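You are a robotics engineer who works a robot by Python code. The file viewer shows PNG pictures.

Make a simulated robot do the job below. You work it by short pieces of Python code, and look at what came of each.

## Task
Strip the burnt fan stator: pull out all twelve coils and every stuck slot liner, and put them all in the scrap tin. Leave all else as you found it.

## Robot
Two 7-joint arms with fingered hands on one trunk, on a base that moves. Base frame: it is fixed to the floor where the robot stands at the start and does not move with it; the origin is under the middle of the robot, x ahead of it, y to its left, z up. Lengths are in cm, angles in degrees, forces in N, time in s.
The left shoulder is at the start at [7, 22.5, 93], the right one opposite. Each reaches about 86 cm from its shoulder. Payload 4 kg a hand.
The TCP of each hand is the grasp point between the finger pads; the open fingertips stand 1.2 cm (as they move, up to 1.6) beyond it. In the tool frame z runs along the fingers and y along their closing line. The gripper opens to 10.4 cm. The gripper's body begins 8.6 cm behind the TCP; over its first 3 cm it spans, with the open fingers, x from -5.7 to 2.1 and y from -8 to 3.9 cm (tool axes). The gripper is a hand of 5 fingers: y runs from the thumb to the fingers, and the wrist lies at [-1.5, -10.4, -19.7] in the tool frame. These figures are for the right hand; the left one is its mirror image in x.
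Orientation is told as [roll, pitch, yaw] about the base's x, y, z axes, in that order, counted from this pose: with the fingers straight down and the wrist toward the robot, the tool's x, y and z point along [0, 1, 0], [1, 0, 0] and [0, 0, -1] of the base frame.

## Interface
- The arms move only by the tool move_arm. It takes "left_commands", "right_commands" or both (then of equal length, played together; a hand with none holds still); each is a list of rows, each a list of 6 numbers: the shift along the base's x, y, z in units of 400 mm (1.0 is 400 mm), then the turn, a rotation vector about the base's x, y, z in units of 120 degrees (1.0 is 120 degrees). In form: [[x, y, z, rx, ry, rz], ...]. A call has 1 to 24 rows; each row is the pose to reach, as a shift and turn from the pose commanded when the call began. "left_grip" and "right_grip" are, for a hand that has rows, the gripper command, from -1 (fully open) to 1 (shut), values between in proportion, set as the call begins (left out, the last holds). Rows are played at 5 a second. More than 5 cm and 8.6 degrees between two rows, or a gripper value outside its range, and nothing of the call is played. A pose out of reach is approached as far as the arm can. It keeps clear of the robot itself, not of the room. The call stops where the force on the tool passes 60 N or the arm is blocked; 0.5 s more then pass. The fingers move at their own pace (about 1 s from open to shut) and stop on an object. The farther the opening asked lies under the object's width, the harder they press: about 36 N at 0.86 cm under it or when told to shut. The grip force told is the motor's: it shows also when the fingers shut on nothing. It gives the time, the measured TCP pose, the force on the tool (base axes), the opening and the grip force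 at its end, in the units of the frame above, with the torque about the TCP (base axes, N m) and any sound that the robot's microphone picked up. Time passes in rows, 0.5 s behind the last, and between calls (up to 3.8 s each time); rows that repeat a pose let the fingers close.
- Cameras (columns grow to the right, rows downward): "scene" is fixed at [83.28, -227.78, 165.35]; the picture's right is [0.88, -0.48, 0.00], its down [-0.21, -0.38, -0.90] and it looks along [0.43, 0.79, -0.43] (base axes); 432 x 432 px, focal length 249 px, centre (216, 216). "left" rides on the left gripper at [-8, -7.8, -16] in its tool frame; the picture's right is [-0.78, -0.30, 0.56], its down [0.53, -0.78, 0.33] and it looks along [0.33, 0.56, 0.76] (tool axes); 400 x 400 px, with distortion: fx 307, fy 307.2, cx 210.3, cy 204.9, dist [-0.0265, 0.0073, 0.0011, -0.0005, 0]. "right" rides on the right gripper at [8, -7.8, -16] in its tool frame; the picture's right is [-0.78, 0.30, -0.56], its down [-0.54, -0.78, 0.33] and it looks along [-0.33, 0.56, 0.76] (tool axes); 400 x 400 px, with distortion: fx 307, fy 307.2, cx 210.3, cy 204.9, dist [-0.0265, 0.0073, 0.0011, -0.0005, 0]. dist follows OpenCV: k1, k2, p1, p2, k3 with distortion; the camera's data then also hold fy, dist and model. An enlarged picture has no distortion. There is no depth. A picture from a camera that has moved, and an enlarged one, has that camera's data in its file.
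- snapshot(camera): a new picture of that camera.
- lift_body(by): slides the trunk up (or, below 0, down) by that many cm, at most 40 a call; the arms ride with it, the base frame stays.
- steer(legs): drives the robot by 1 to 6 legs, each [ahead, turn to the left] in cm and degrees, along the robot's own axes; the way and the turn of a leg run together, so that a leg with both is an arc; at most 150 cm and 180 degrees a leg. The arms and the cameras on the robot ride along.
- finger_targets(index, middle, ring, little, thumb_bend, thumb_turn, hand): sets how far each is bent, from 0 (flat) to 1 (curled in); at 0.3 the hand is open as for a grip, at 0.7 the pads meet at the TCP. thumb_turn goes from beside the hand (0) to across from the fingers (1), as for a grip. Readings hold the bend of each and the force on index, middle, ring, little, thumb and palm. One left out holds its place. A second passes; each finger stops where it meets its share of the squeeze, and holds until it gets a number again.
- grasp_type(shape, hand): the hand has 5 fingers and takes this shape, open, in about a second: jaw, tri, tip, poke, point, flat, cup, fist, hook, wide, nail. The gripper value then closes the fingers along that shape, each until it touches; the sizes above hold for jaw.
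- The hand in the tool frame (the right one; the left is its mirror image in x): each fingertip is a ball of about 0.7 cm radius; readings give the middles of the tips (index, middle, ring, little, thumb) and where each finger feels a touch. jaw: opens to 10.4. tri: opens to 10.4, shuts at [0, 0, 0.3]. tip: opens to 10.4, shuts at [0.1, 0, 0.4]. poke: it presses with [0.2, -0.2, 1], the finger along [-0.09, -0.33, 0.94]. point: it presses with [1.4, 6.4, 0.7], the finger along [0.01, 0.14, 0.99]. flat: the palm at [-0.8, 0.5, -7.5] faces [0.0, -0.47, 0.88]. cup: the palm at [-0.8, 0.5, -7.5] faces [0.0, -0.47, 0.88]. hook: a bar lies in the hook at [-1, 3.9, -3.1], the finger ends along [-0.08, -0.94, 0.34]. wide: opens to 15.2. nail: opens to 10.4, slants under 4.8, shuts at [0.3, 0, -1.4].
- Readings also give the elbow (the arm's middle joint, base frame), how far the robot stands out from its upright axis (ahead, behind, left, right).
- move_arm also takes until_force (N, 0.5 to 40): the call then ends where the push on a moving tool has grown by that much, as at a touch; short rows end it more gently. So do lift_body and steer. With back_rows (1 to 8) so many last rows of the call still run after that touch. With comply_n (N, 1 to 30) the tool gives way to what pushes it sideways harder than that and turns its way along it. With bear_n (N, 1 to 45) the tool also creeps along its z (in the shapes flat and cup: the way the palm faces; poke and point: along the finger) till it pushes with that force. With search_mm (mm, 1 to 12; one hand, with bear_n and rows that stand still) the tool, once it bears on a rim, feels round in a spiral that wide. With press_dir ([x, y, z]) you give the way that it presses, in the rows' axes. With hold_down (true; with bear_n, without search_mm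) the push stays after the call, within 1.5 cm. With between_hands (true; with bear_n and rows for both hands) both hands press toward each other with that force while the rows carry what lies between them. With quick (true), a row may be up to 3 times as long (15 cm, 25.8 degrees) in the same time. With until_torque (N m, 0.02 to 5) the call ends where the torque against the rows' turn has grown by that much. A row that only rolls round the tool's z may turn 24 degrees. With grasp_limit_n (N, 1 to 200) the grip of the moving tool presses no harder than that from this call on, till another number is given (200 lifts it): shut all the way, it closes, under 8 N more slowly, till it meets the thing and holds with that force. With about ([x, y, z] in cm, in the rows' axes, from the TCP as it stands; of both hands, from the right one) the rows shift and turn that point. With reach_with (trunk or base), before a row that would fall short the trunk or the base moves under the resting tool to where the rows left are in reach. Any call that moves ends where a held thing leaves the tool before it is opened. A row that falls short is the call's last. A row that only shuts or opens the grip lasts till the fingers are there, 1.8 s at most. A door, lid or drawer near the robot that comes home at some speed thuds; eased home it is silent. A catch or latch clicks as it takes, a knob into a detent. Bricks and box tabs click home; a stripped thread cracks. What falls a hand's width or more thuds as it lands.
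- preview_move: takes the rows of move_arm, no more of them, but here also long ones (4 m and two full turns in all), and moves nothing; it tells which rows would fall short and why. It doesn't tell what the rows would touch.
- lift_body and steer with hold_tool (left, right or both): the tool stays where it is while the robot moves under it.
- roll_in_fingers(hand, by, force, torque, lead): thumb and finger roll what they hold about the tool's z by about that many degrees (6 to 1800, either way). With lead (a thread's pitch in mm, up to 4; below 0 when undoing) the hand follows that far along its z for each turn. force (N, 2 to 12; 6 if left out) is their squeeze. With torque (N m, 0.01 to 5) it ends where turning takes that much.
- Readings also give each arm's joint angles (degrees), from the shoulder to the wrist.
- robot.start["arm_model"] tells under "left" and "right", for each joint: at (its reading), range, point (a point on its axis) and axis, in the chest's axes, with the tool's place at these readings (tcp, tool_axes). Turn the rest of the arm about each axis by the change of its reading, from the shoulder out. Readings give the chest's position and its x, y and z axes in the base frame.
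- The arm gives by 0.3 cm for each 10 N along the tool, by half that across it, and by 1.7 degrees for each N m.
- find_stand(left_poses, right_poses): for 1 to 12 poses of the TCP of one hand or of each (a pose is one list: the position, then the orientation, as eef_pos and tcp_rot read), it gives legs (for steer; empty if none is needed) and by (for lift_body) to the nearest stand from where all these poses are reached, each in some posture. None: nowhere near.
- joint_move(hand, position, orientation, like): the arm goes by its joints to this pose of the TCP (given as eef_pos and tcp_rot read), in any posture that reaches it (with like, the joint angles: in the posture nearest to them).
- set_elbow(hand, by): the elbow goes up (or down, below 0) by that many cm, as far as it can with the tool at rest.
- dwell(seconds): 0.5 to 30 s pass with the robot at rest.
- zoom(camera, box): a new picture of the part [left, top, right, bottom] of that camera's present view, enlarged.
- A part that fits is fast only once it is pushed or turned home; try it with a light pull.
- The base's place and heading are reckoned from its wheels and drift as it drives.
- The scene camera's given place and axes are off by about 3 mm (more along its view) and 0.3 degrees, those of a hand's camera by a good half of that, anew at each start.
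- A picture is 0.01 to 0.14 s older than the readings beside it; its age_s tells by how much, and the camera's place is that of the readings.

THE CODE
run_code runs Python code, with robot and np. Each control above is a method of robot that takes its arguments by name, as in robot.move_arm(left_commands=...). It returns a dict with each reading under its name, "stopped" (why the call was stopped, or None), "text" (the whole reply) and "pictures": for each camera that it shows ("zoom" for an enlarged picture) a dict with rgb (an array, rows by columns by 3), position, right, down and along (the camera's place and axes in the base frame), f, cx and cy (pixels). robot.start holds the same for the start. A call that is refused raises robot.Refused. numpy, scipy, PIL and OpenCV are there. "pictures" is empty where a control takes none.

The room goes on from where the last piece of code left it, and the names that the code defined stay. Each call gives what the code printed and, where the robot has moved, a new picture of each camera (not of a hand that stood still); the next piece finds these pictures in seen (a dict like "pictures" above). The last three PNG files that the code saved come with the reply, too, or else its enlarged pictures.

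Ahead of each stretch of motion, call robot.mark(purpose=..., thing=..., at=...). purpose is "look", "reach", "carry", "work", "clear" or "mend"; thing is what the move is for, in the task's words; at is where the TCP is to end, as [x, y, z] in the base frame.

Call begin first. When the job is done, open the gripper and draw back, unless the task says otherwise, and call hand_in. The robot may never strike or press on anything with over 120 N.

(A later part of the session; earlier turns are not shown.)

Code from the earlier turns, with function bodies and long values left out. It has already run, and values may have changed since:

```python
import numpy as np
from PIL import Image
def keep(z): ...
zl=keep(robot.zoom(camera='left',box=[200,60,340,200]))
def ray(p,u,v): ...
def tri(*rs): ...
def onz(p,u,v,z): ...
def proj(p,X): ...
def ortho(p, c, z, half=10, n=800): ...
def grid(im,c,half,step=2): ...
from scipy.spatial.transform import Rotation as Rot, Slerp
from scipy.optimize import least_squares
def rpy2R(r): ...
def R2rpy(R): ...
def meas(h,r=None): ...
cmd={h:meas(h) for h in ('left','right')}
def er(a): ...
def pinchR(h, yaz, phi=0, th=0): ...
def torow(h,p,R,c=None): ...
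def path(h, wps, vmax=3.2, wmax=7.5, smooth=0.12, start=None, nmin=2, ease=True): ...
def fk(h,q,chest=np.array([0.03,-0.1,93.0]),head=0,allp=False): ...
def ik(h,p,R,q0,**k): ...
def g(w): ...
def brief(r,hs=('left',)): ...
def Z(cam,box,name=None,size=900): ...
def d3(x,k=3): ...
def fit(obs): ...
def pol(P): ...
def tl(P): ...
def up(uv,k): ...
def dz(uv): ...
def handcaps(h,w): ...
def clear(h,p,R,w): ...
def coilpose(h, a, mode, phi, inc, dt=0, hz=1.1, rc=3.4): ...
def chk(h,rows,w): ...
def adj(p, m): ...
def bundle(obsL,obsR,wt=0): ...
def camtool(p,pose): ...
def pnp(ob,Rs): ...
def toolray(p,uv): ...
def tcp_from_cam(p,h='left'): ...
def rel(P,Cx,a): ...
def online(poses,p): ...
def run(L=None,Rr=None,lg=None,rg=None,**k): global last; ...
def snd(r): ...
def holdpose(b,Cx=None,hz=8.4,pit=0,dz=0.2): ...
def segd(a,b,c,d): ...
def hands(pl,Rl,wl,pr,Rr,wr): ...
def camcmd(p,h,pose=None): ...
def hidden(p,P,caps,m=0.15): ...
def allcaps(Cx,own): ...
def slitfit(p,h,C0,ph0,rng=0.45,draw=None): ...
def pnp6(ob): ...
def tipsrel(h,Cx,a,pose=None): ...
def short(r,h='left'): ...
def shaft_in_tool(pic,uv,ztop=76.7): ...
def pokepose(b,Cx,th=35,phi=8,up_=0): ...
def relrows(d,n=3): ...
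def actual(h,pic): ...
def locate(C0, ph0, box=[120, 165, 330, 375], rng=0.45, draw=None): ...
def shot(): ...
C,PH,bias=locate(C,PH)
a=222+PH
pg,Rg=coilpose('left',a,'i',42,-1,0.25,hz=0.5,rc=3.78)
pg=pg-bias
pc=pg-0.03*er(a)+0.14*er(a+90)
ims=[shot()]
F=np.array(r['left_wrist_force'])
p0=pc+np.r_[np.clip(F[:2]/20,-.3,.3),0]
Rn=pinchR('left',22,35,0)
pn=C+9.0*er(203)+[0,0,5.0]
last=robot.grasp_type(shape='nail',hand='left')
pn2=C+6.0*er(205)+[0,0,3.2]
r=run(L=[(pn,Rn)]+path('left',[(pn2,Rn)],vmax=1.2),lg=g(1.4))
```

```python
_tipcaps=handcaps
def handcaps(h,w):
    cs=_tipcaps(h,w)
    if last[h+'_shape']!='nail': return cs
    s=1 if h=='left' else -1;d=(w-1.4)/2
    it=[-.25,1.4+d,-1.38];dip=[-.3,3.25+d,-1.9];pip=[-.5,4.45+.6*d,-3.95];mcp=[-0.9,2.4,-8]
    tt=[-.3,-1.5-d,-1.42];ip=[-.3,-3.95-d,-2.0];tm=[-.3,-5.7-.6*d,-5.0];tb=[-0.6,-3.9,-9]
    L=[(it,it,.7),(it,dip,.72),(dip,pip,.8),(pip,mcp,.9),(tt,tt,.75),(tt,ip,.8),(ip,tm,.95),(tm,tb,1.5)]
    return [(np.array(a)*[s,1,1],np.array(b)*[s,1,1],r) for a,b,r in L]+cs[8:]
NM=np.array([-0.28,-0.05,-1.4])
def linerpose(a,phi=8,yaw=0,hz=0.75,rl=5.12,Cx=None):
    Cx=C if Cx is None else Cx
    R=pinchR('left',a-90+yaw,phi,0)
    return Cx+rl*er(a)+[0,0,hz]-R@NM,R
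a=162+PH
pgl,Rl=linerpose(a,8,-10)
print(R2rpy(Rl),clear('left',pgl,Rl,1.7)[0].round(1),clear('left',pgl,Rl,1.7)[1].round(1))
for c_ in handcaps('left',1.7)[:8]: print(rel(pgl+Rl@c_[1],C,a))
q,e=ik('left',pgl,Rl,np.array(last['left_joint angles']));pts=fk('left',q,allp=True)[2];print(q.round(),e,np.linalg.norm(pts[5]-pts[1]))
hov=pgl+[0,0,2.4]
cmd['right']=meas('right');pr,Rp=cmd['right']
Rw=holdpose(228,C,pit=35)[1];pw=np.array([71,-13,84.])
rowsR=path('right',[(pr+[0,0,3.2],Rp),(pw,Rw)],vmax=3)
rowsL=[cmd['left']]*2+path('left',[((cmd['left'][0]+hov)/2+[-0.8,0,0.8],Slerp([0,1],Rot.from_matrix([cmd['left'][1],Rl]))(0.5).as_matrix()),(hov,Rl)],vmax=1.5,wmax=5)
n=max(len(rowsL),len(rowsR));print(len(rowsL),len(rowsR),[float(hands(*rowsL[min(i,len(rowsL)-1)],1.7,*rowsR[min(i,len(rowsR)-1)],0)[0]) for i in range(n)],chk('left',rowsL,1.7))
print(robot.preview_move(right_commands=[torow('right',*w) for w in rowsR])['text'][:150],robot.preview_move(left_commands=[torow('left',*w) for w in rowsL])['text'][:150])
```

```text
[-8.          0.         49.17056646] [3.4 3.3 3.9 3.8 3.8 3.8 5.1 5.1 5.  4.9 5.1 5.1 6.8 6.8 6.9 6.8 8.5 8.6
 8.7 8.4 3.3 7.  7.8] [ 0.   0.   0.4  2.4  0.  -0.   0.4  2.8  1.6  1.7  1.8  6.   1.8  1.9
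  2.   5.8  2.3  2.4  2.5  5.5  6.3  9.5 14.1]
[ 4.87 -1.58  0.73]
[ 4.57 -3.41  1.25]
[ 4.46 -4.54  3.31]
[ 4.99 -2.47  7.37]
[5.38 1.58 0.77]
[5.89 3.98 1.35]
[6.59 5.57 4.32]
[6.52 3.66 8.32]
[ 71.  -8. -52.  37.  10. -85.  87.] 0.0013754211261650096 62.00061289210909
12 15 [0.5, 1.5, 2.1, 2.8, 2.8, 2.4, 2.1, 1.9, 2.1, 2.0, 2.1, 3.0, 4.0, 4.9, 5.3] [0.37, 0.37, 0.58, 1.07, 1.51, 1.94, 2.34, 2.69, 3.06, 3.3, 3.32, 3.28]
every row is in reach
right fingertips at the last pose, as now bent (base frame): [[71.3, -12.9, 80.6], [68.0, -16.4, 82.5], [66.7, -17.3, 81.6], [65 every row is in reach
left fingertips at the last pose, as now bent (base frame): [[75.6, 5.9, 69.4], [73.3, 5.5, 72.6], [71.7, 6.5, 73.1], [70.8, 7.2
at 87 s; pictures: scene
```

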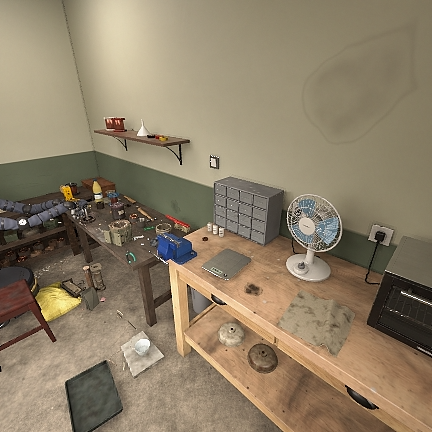

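```python
rowsR=[(pr+[0,0,1.2],Rp),(pr+[0,0,2.8],Rp)]+path('right',[(pr+[0,-0.5,5.0],Rp),(pw+[0,0,2],Rw)],vmax=3,start=(pr+[0,0,2.8],Rp))
rowsL=[cmd['left']]*3+rowsL
robot.mark(purpose='reach',thing='stuck slot liner',at=list(pgl))
r=run(L=rowsL,Rr=rowsR,lg=g(1.75));brief(r,('left','right'));print(cmd['right'][0]);cmd['right']=meas('right')
C,PH,bias=locate(C,PH,box=[130,130,400,400],draw='a.png')
A6=Z('left',[140,190,280,330],'b.png',1000);H3=Z('scene',[68,200,100,232],'c.png',864)
```

```text
t 91.9 stopped None
left [74.57, 4.87, 68.07] [-8.0, 0.1, 49.2] F [0.0, 0.0, 0.6] T [0.0, 0.0, 0.02] w 1.76 gf 0.0
  tips [[-0.24, 1.6, -1.39], [0.85, -0.41, -4.68], [2.51, -0.69, -5.44], [3.6, -0.85, -6.26], [-0.31, -1.68, -1.51]] bend [0.72, 0.93, 0.95, 0.96, 0.5, 1.0] ff [0.0, 0.1, 0.0, 0.0, 0.0, 0.0] q [75.4, -6.8, -60.4, 35.2, 19.7, -85.1, 88.6]
right [71.04, -13.25, 82.45] [55.6, 2.1, -40.1] F [-0.1, -0.8, 0.0] T [-0.02, -0.01, -0.02] w 0.0 gf 0.0
  tips [[0.24, -0.01, 0.3], [-0.9, -0.37, -4.68], [-2.46, -0.62, -5.53], [-3.68, -0.83, -6.33], [0.6, -0.26, -4.03]] bend [0.71, 0.93, 0.95, 0.96, 1.0, 1.0] ff [0.0, 0.0, 0.1, 0.0, 0.1, 0.1] q [45.5, 12.5, -17.0, 97.1, 14.1, -75.9, 82.2]
[ 71. -13.  86.]
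fit [ 78.64   2.29 -12.92] n 27 inl 27 sd [0.01 0.01 0.07]
bias [ 0.36 -0.02 -0.43]
at 92 s; pictures: scene, right, left, a.png, b.png, c.png
```

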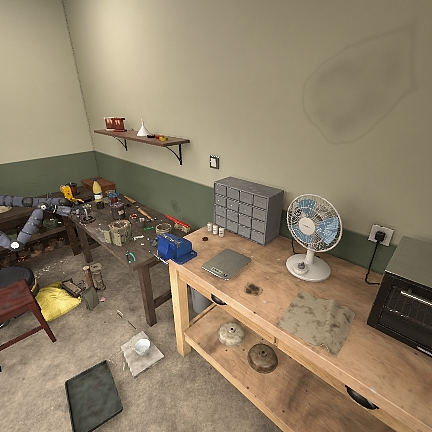

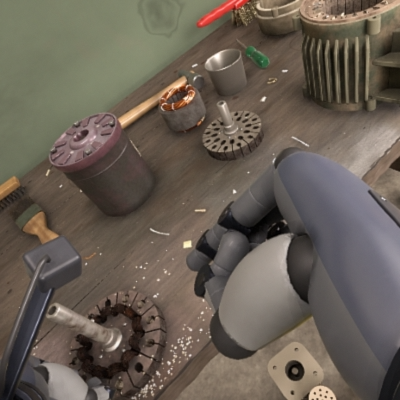

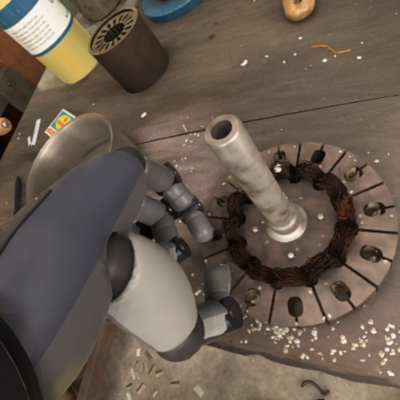

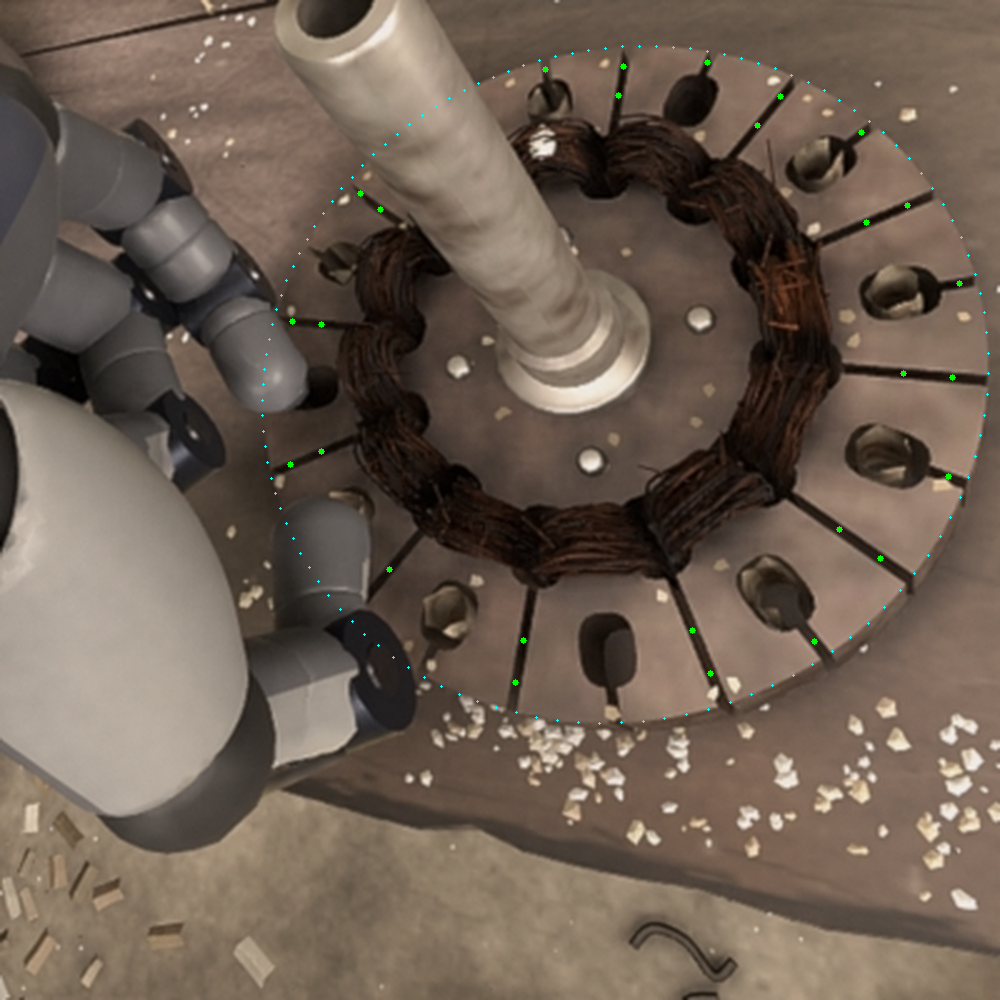

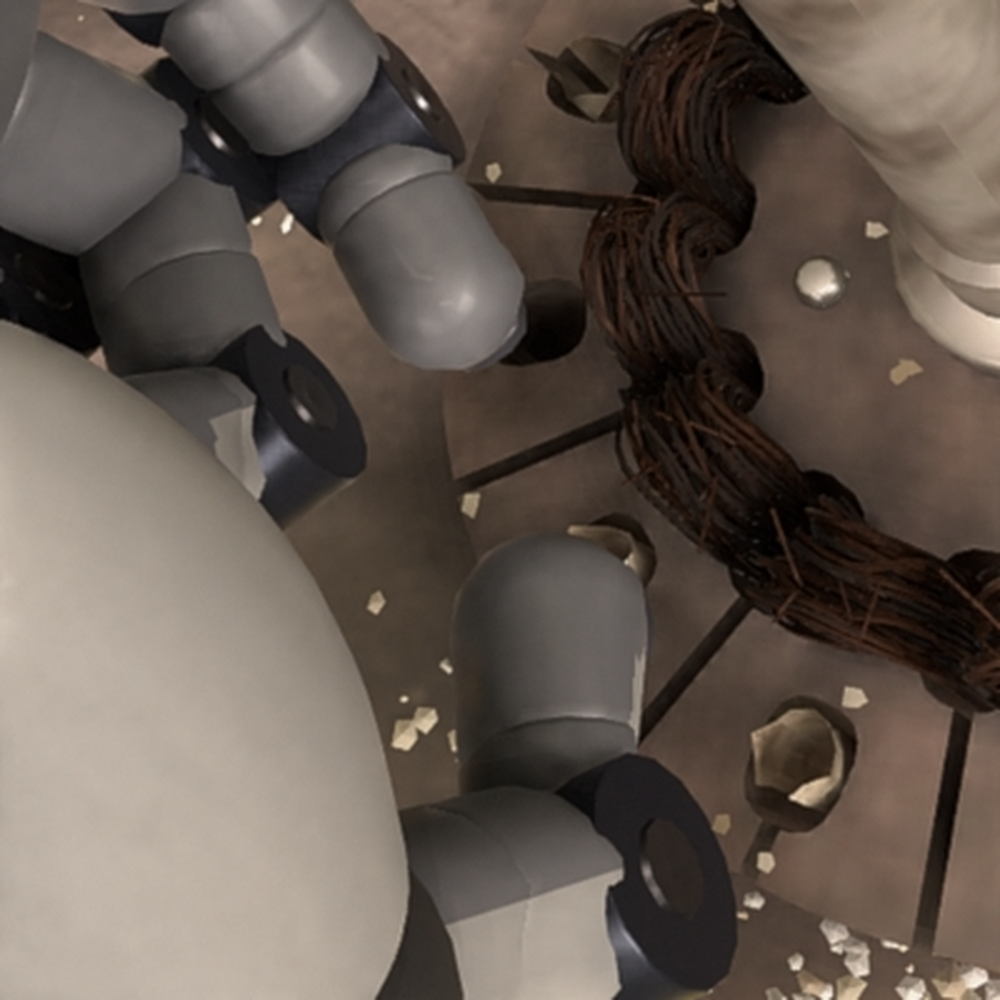

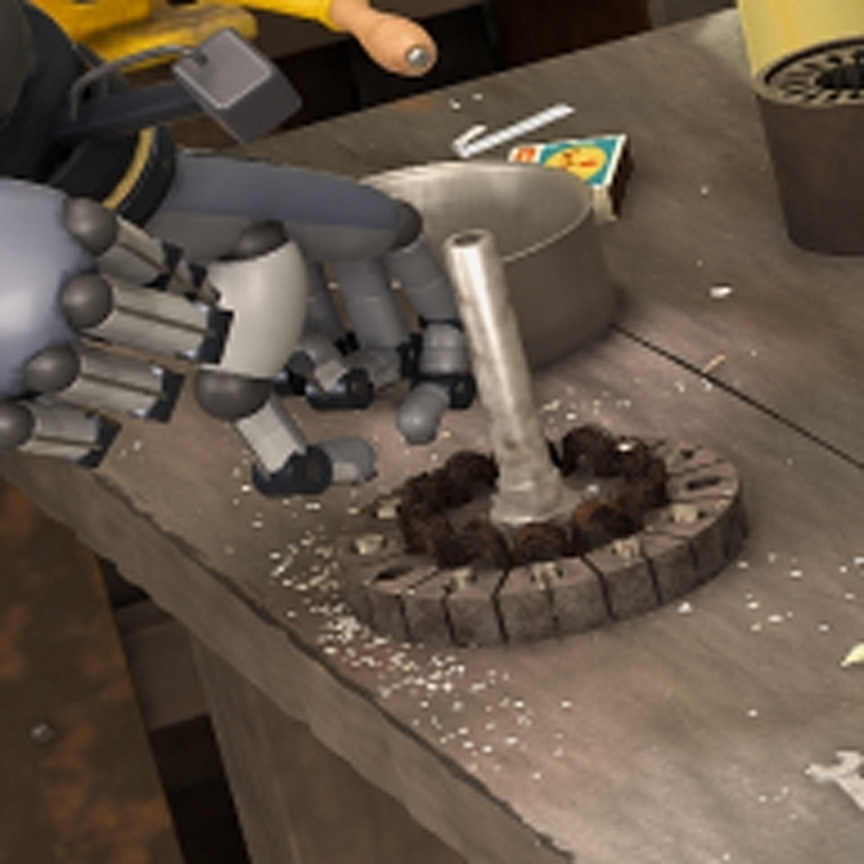

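```python
def sync(b): cmd['left']=(cmd['left'][0]+b,cmd['left'][1])
sync(bias);a=162+PH
pgl,Rl=linerpose(a,8,-10,hz=0.75)
r=run(L=path('left',[(pgl+[0,0,1.2],Rl),(pgl+[0,0,0.1],Rl)],vmax=0.8));short(r)
A6=Z('left',[160,215,260,315],'a.png',1000)
r=run(L=[cmd['left']]*2,bear_n=3,press_dir=[0,0,-1]);cmd['left']=(cmd['left'][0],Rl);short(r)
r=run(L=[cmd['left']],lg=1,grasp_limit_n=8,bear_n=3,press_dir=[0,0,-1]);short(r);print(r['left_grip_force'])
A6=Z('left',[160,215,260,315],'b.png',1000);H3=Z('scene',[76,212,92,228],'c.png',864)
```

```text
93.0 None z [74.15, 4.99, 66.17] F [-0.5, 0.4, 1.3] w 1.76 tips [-0.24, 1.6, -1.39] [-0.31, -1.68, -1.51] ff 0.0 0.2 touch [] | R [0.0, 0.9, 0.2] [71.02, -13.26, 82.41]
93.6 None z [74.2, 5.01, 66.13] F [-0.9, 0.1, 2.9] w 1.79 tips [-0.24, 1.6, -1.39] [-0.31, -1.68, -1.51] ff 0.9 2.7 touch [[-0.2, 1.51, -0.69], [0.1, -1.51, -0.62]] | R [0.2, -0.5, -0.3] [71.02, -13.26, 82.47]
94.3 None z [74.36, 5.01, 65.99] F [0.2, -0.6, 3.0] w 0.92 tips [-0.42, 0.91, -1.38] [-0.27, -1.09, -1.59] ff 0.8 1.8 touch [[-0.23, 0.88, -0.68], [0.15, -1.04, -0.77]] | R [0.7, 0.0, 0.4] [70.99, -13.28, 82.49]
0.1
at 94 s; pictures: scene, left, a.png, b.png, c.png
```

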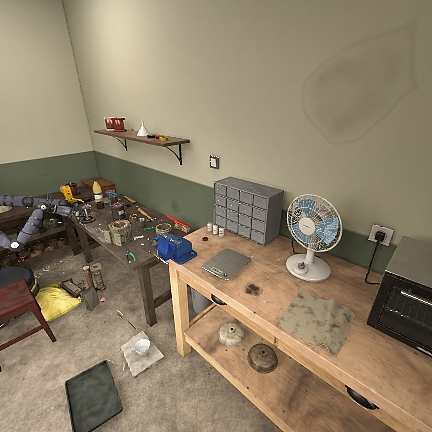

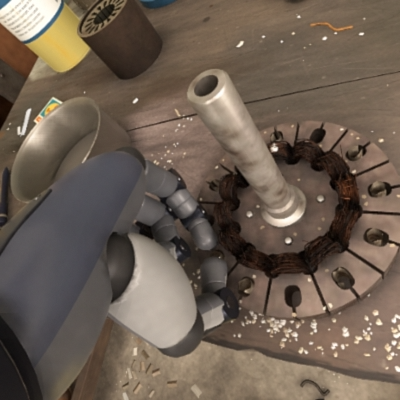

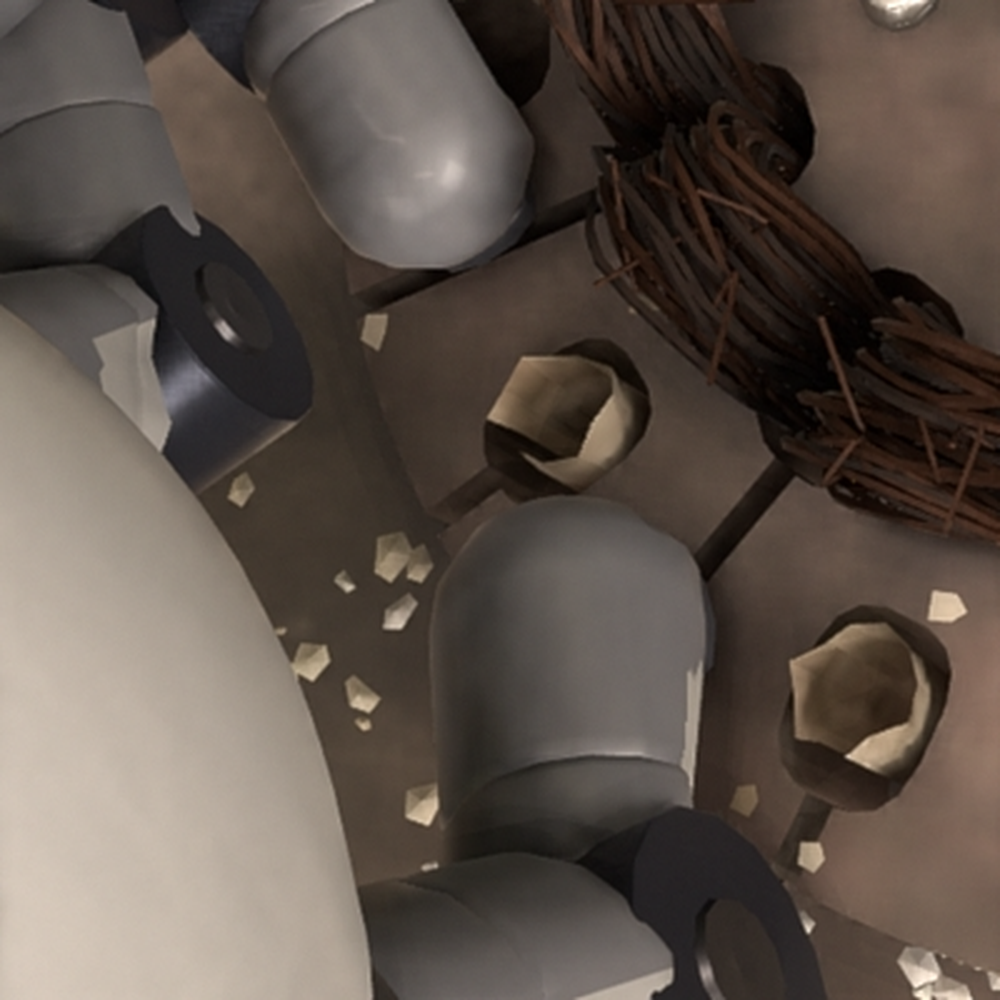

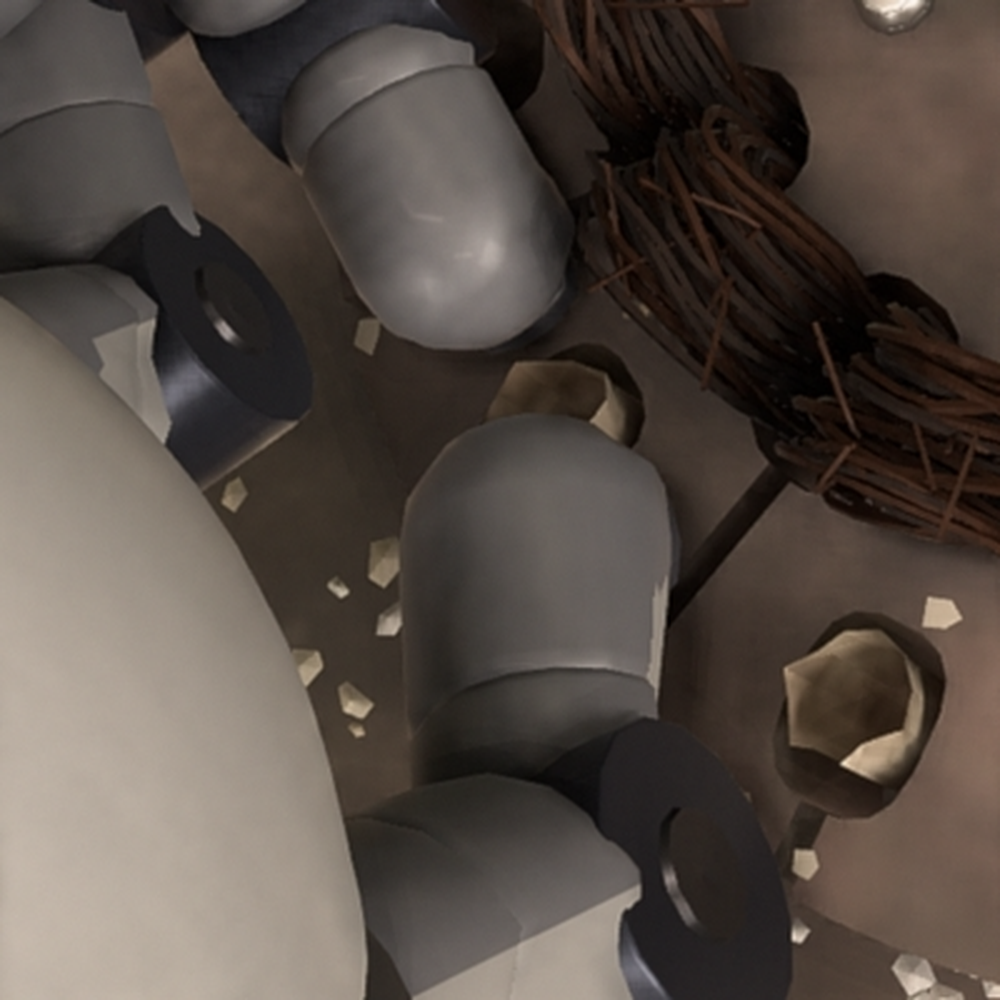

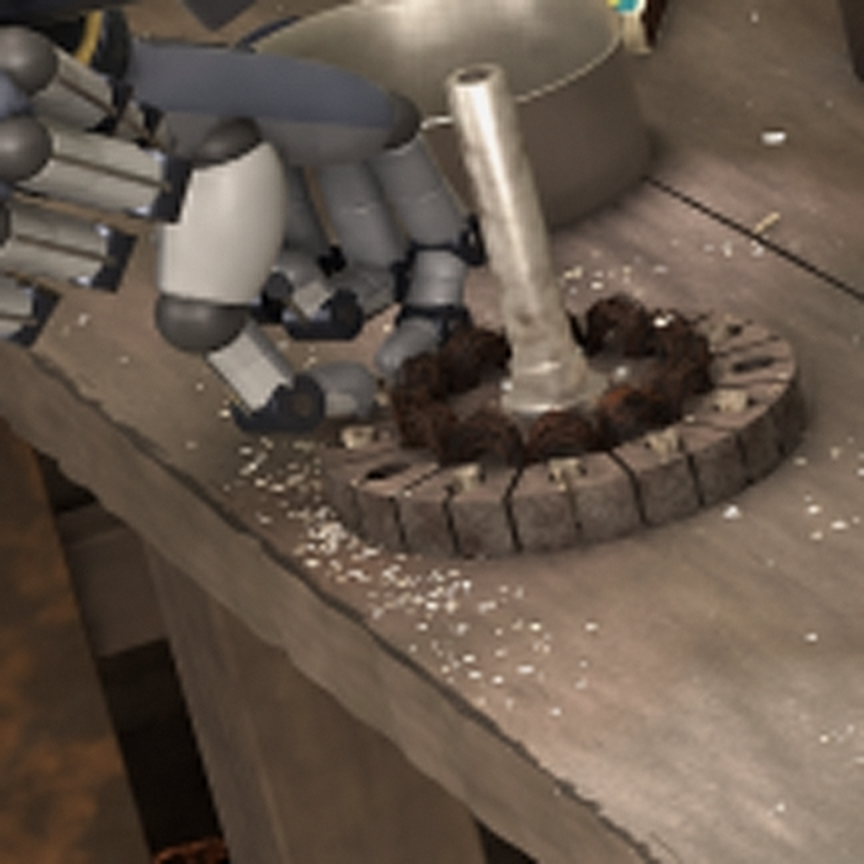

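```python
cmd['left']=(cmd['left'][0],Rl);p0=cmd['left'][0]-0.12*er(a)
r=run(L=[(p0,Rl)]*4);short(r);print(r['left_grip_force'])
A6=Z('left',[160,215,260,315],'a.png',1000)
robot.mark(purpose='work',thing='pull out a stuck slot liner',at=list(p0+[0,0,2.6]))
if r['left_grip_force']>3:
    r=run(L=[(p0+[0,0,z],Rl) for z in (0.4,0.8)]);short(r);print(r['left_grip_force'])
A6=Z('left',[160,215,260,315],'b.png',1000);H3=Z('scene',[76,212,92,228],'c.png',864)
```

```text
95.5 None z [74.4, 5.05, 65.98] F [1.8, 0.3, 2.4] w 0.34 tips [-0.4, 0.69, -1.39] [-0.3, -1.13, -1.64] ff 5.0 3.2 touch [[-0.28, 0.22, -0.9], [-0.25, -0.47, -1.09]] | R [-0.4, 0.3, 0.4] [71.0, -13.28, 82.49]
5.2
96.7 stopped in row 2 (left hand): the held thing left the tool; the comman z [74.26, 5.01, 66.75] F [-0.3, 0.4, 0.1] w 0.01 tips [-0.34, 0.33, -1.52] [-0.25, -0.76, -1.59] ff 0.0 0.1 touch [] | R [-0.5, -0.3, -0.5] [71.01, -13.29, 82.49]
7.6
at 97 s; pictures: scene, left, a.png, b.png, c.png
```

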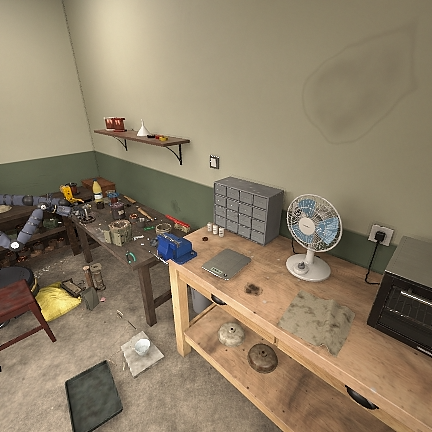

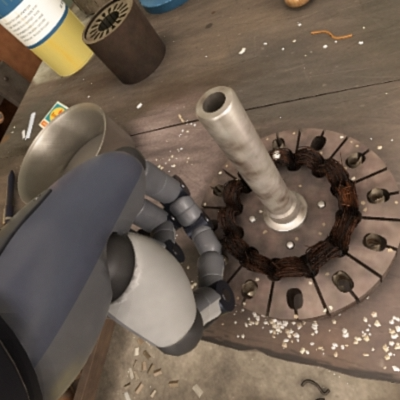

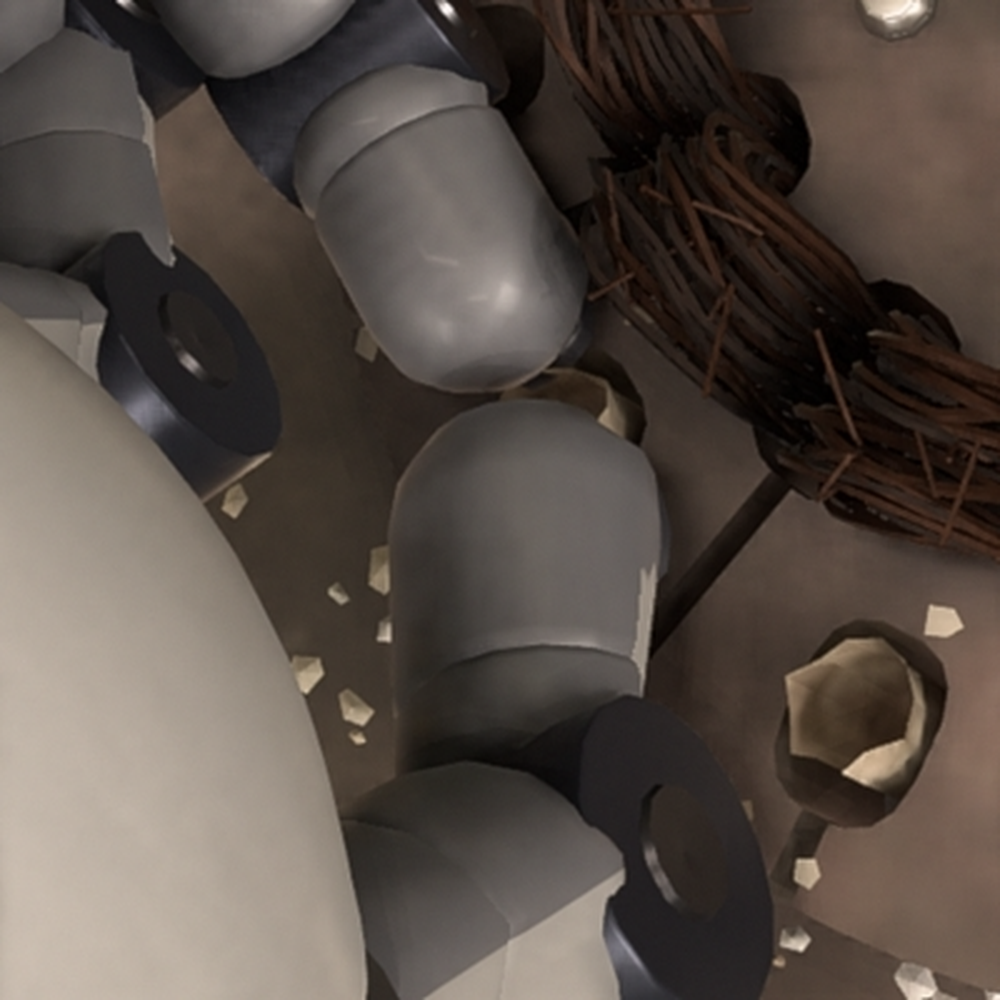

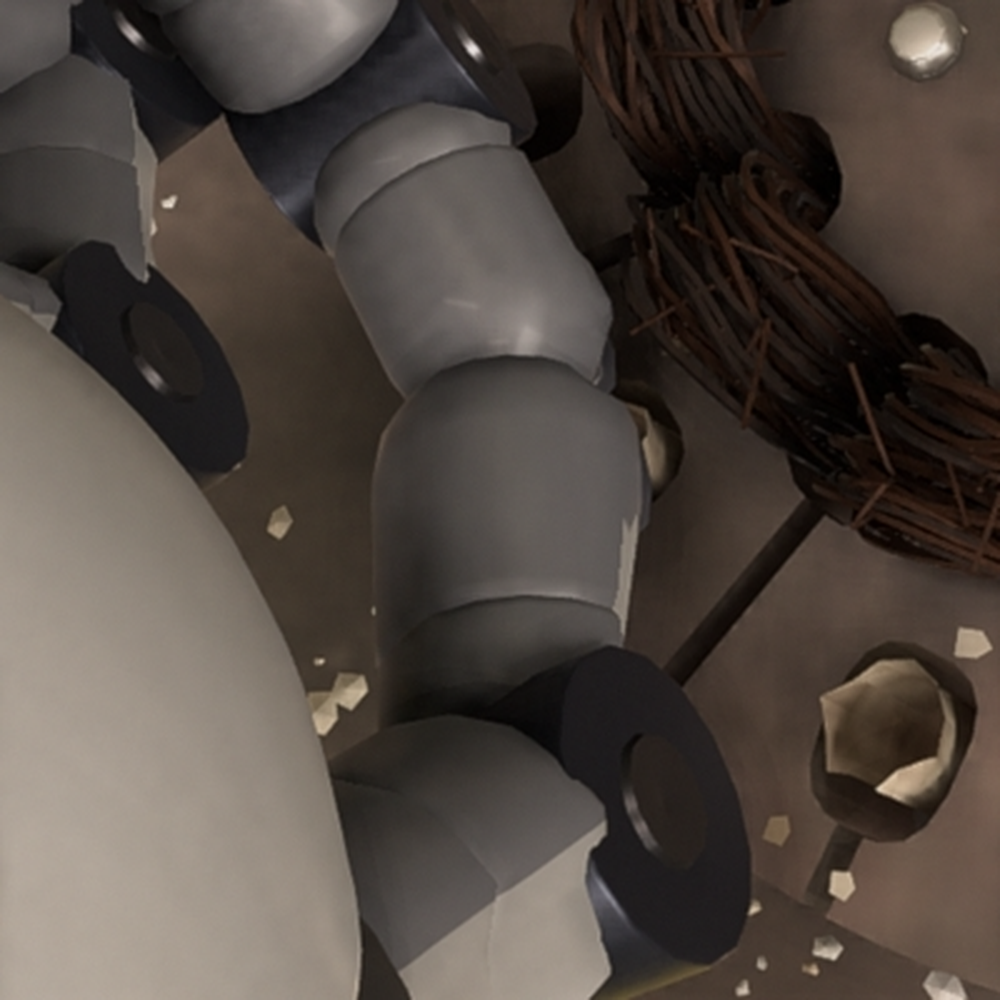

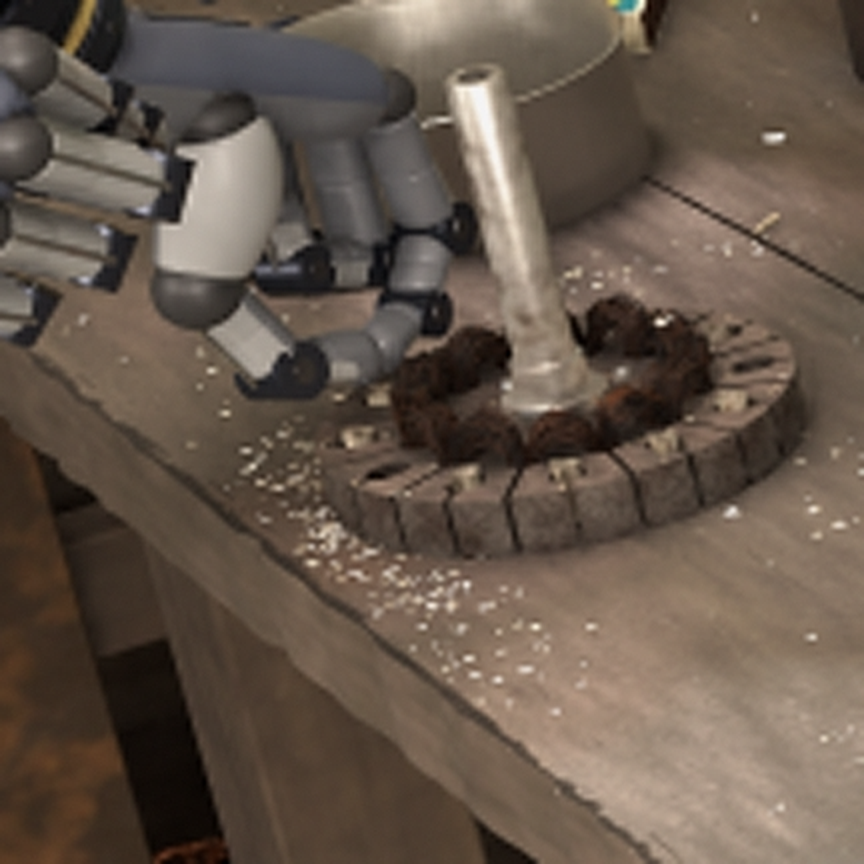

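```python
cmd['left']=(meas('left')[0],Rl)
C,PH,bias=locate(C,PH,box=[130,130,400,400]);sync(bias);a=162+PH
pgl,Rl=linerpose(a,5,-10,hz=0.5,rl=5.02)
robot.mark(purpose='mend',thing='grip the slot liner anew',at=list(pgl))
r=run(L=[(pgl+[0,0,z],Rl) for z in (0.9,0.55,0.2,0)],lg=g(1.5));short(r)
r=run(L=[(pgl-[0,0,.15],Rl)]+[(pgl-[0,0,.3],Rl)]*7,lg=1,grasp_limit_n=24);short(r);print(r['left_grip_force'])
A6=Z('left',[160,215,260,315],'a.png',1000)
robot.mark(purpose='work',thing='pull out a stuck slot liner',at=list(pgl+[0,0,2.6]))
if r['left_finger forces'][0]>6:
  for z in (0.5,0.9):
    r=run(L=path('left',[(pgl+[0,0,z],Rl)],vmax=0.4,ease=False,nmin=1));short(r);print(r['left_grip_force'])
    if r['stopped']:break
A6=Z('left',[160,215,260,315],'b.png',1000);H3=Z('scene',[76,212,92,228],'c.png',864)
```

```text
fit [ 78.64   2.31 -12.88] n 20 inl 20 sd [0.01 0.01 0.08]
bias [ 0.06  0.02 -0.01]
98.0 None z [74.18, 4.87, 66.04] F [-0.6, 0.2, 2.5] w 1.5 tips [-0.3, 1.44, -1.39] [-0.26, -1.52, -1.48] ff 1.4 1.1 touch [[-0.3, 1.62, -0.65], [0.07, -1.0, -0.67]] | R [-0.6, -0.1, -0.3] [70.92, -13.32, 82.61]
100.1 None z [74.39, 5.19, 66.03] F [3.9, 1.2, 7.2] w 0.44 tips [-0.44, 0.57, -1.61] [-0.32, -1.09, -1.57] ff 14.1 6.6 touch [[-0.38, 0.45, -0.89], [-0.33, -0.61, -1.13]] | R [-0.6, -0.3, -0.5] [70.9, -13.31, 82.62]
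9.6
101.0 None z [74.33, 5.22, 66.14] F [1.6, 1.0, -0.5] w 0.17 tips [-0.44, 0.67, -1.4] [-0.32, -1.09, -1.57] ff 10.9 8.1 touch [[-0.37, 0.08, -0.79], [-0.32, -0.59, -0.93]] | R [1.4, 0.6, 0.0] [71.23, -13.43, 82.44]
14.9
102.1 None z [74.19, 4.97, 66.75] F [0.3, 0.0, 0.6] w 0.12 tips [-0.43, 0.57, -1.44] [-0.29, -1.24, -1.5] ff 9.1 9.9 touch [[-0.16, -0.01, -0.78], [-0.27, -0.78, -0.85]] | R [1.1, -0.2, 0.1] [71.18, -13.43, 82.47]
heard pop
10.5
at 102 s; pictures: scene, a.png, b.png, c.png
```

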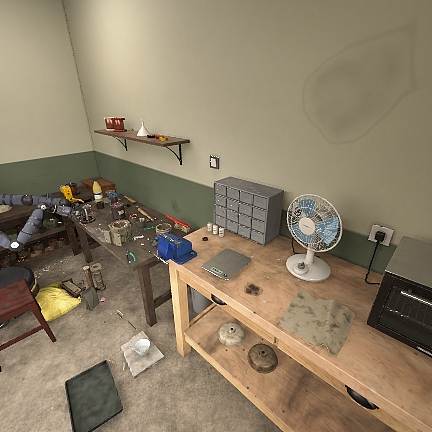

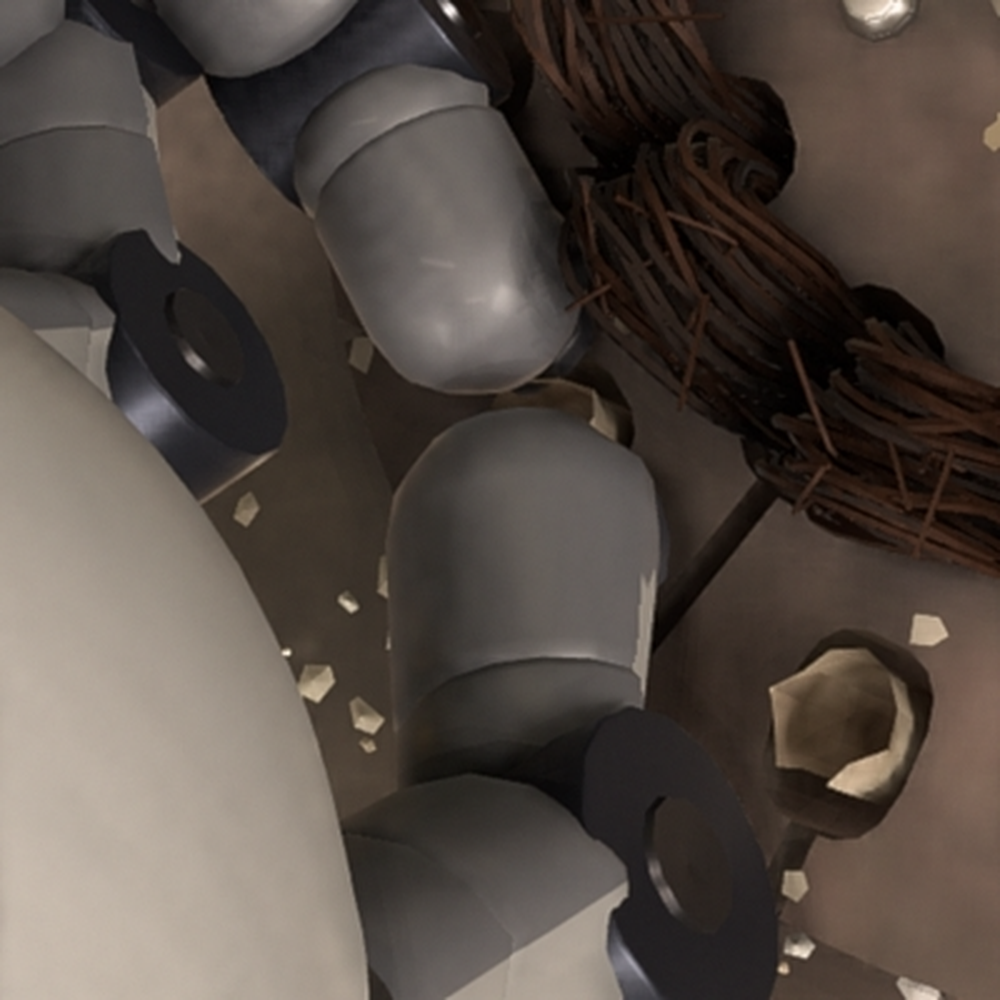

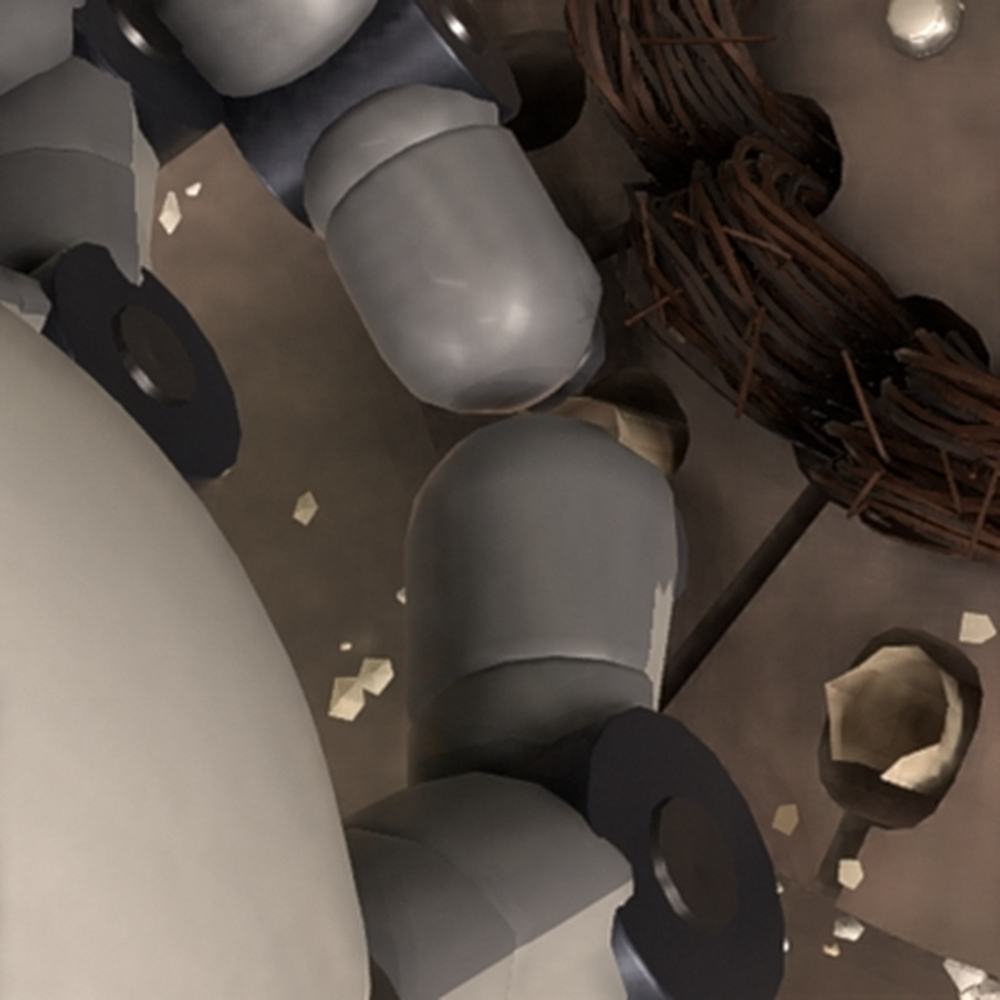

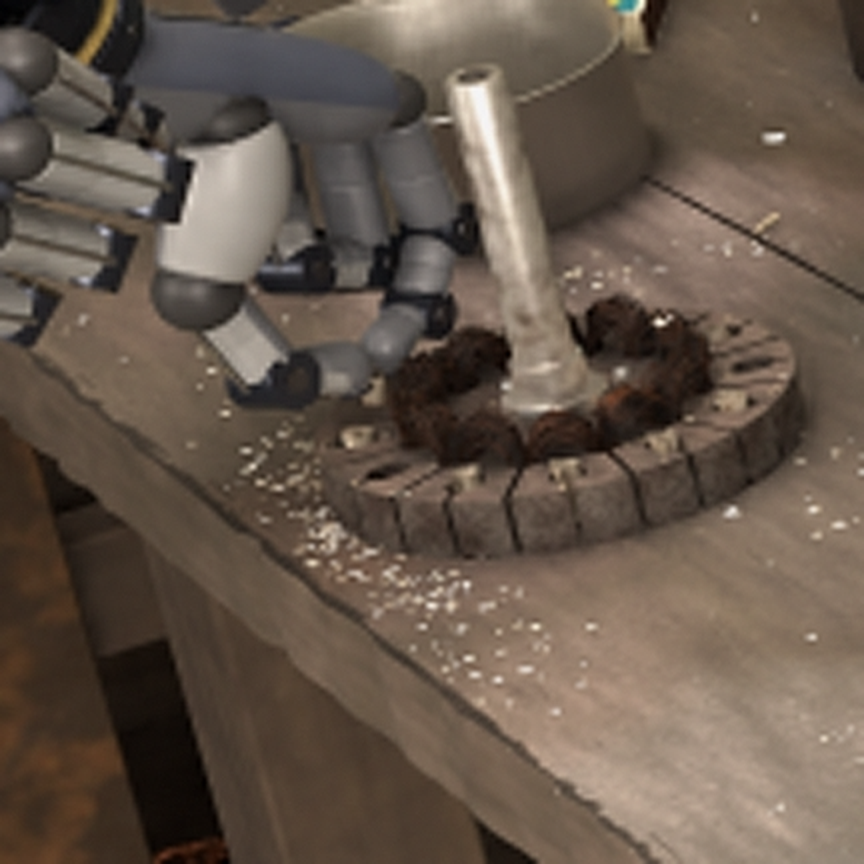

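```python
T1=Z('left',[0,85,140,225],'a.png',1000)
```

```text
at 102 s; pictures: a.png
```

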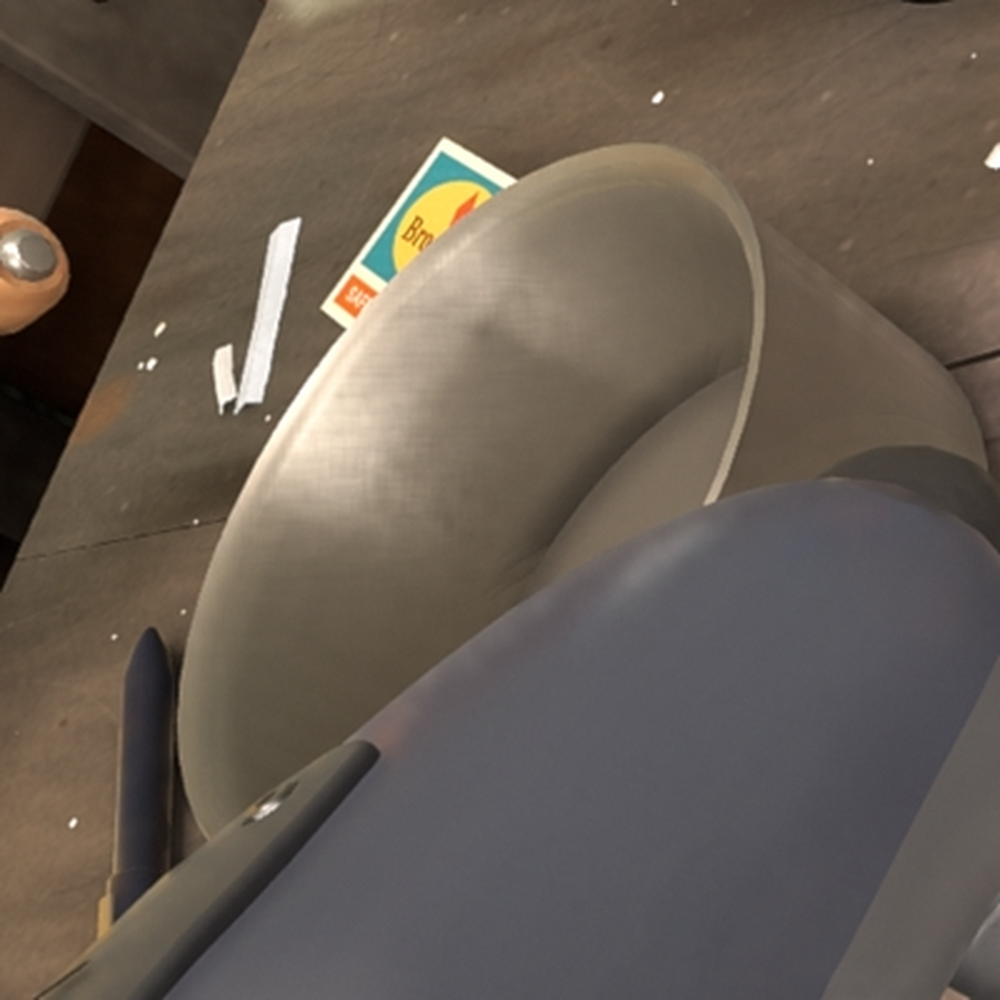

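```python
pts=[(T1,d3(uv,2.5)) for uv in ((640,143),(730,190),(764,290),(748,420),(715,503),(520,178),(400,272),(280,425),(205,580),(178,720),(205,830))]+[(zl,np.array(uv,float)) for uv in ((205,114),(245,128),(270,180),(255,240),(200,293),(130,311),(85,292),(67,245),(85,188),(140,133))]
def f(x): return [np.linalg.norm(onz(p,*uv,x[2])[:2]-x[:2])-x[3] for p,uv in pts]
s=least_squares(f,[76.3,23,69.5,5.8]);print(s.x.round(2),np.abs(s.fun).max().round(2));TIN=s.x
p0=cmd['left'][0]
r=run(L=[(p0+[0,0,z],Rl) for z in (0.8,1.6,2.5,3.3)]);short(r)
H3=Z('scene',[76,208,92,224],'c.png',864);A6=Z('left',[160,215,260,315],'b.png',1000)
```

```text
[77.07 23.49 69.3   5.56] 0.17
103.3 None z [74.26, 4.99, 69.98] F [0.1, 0.4, 0.9] w 0.0 tips [-0.37, 0.48, -1.35] [-0.29, -1.24, -1.5] ff 9.2 9.7 touch [[-0.18, 0.02, -0.84], [-0.24, -0.74, -0.71]] | R [0.6, -0.4, 0.6] [71.18, -13.43, 82.47]
at 103 s; pictures: scene, left, c.png, b.png
```

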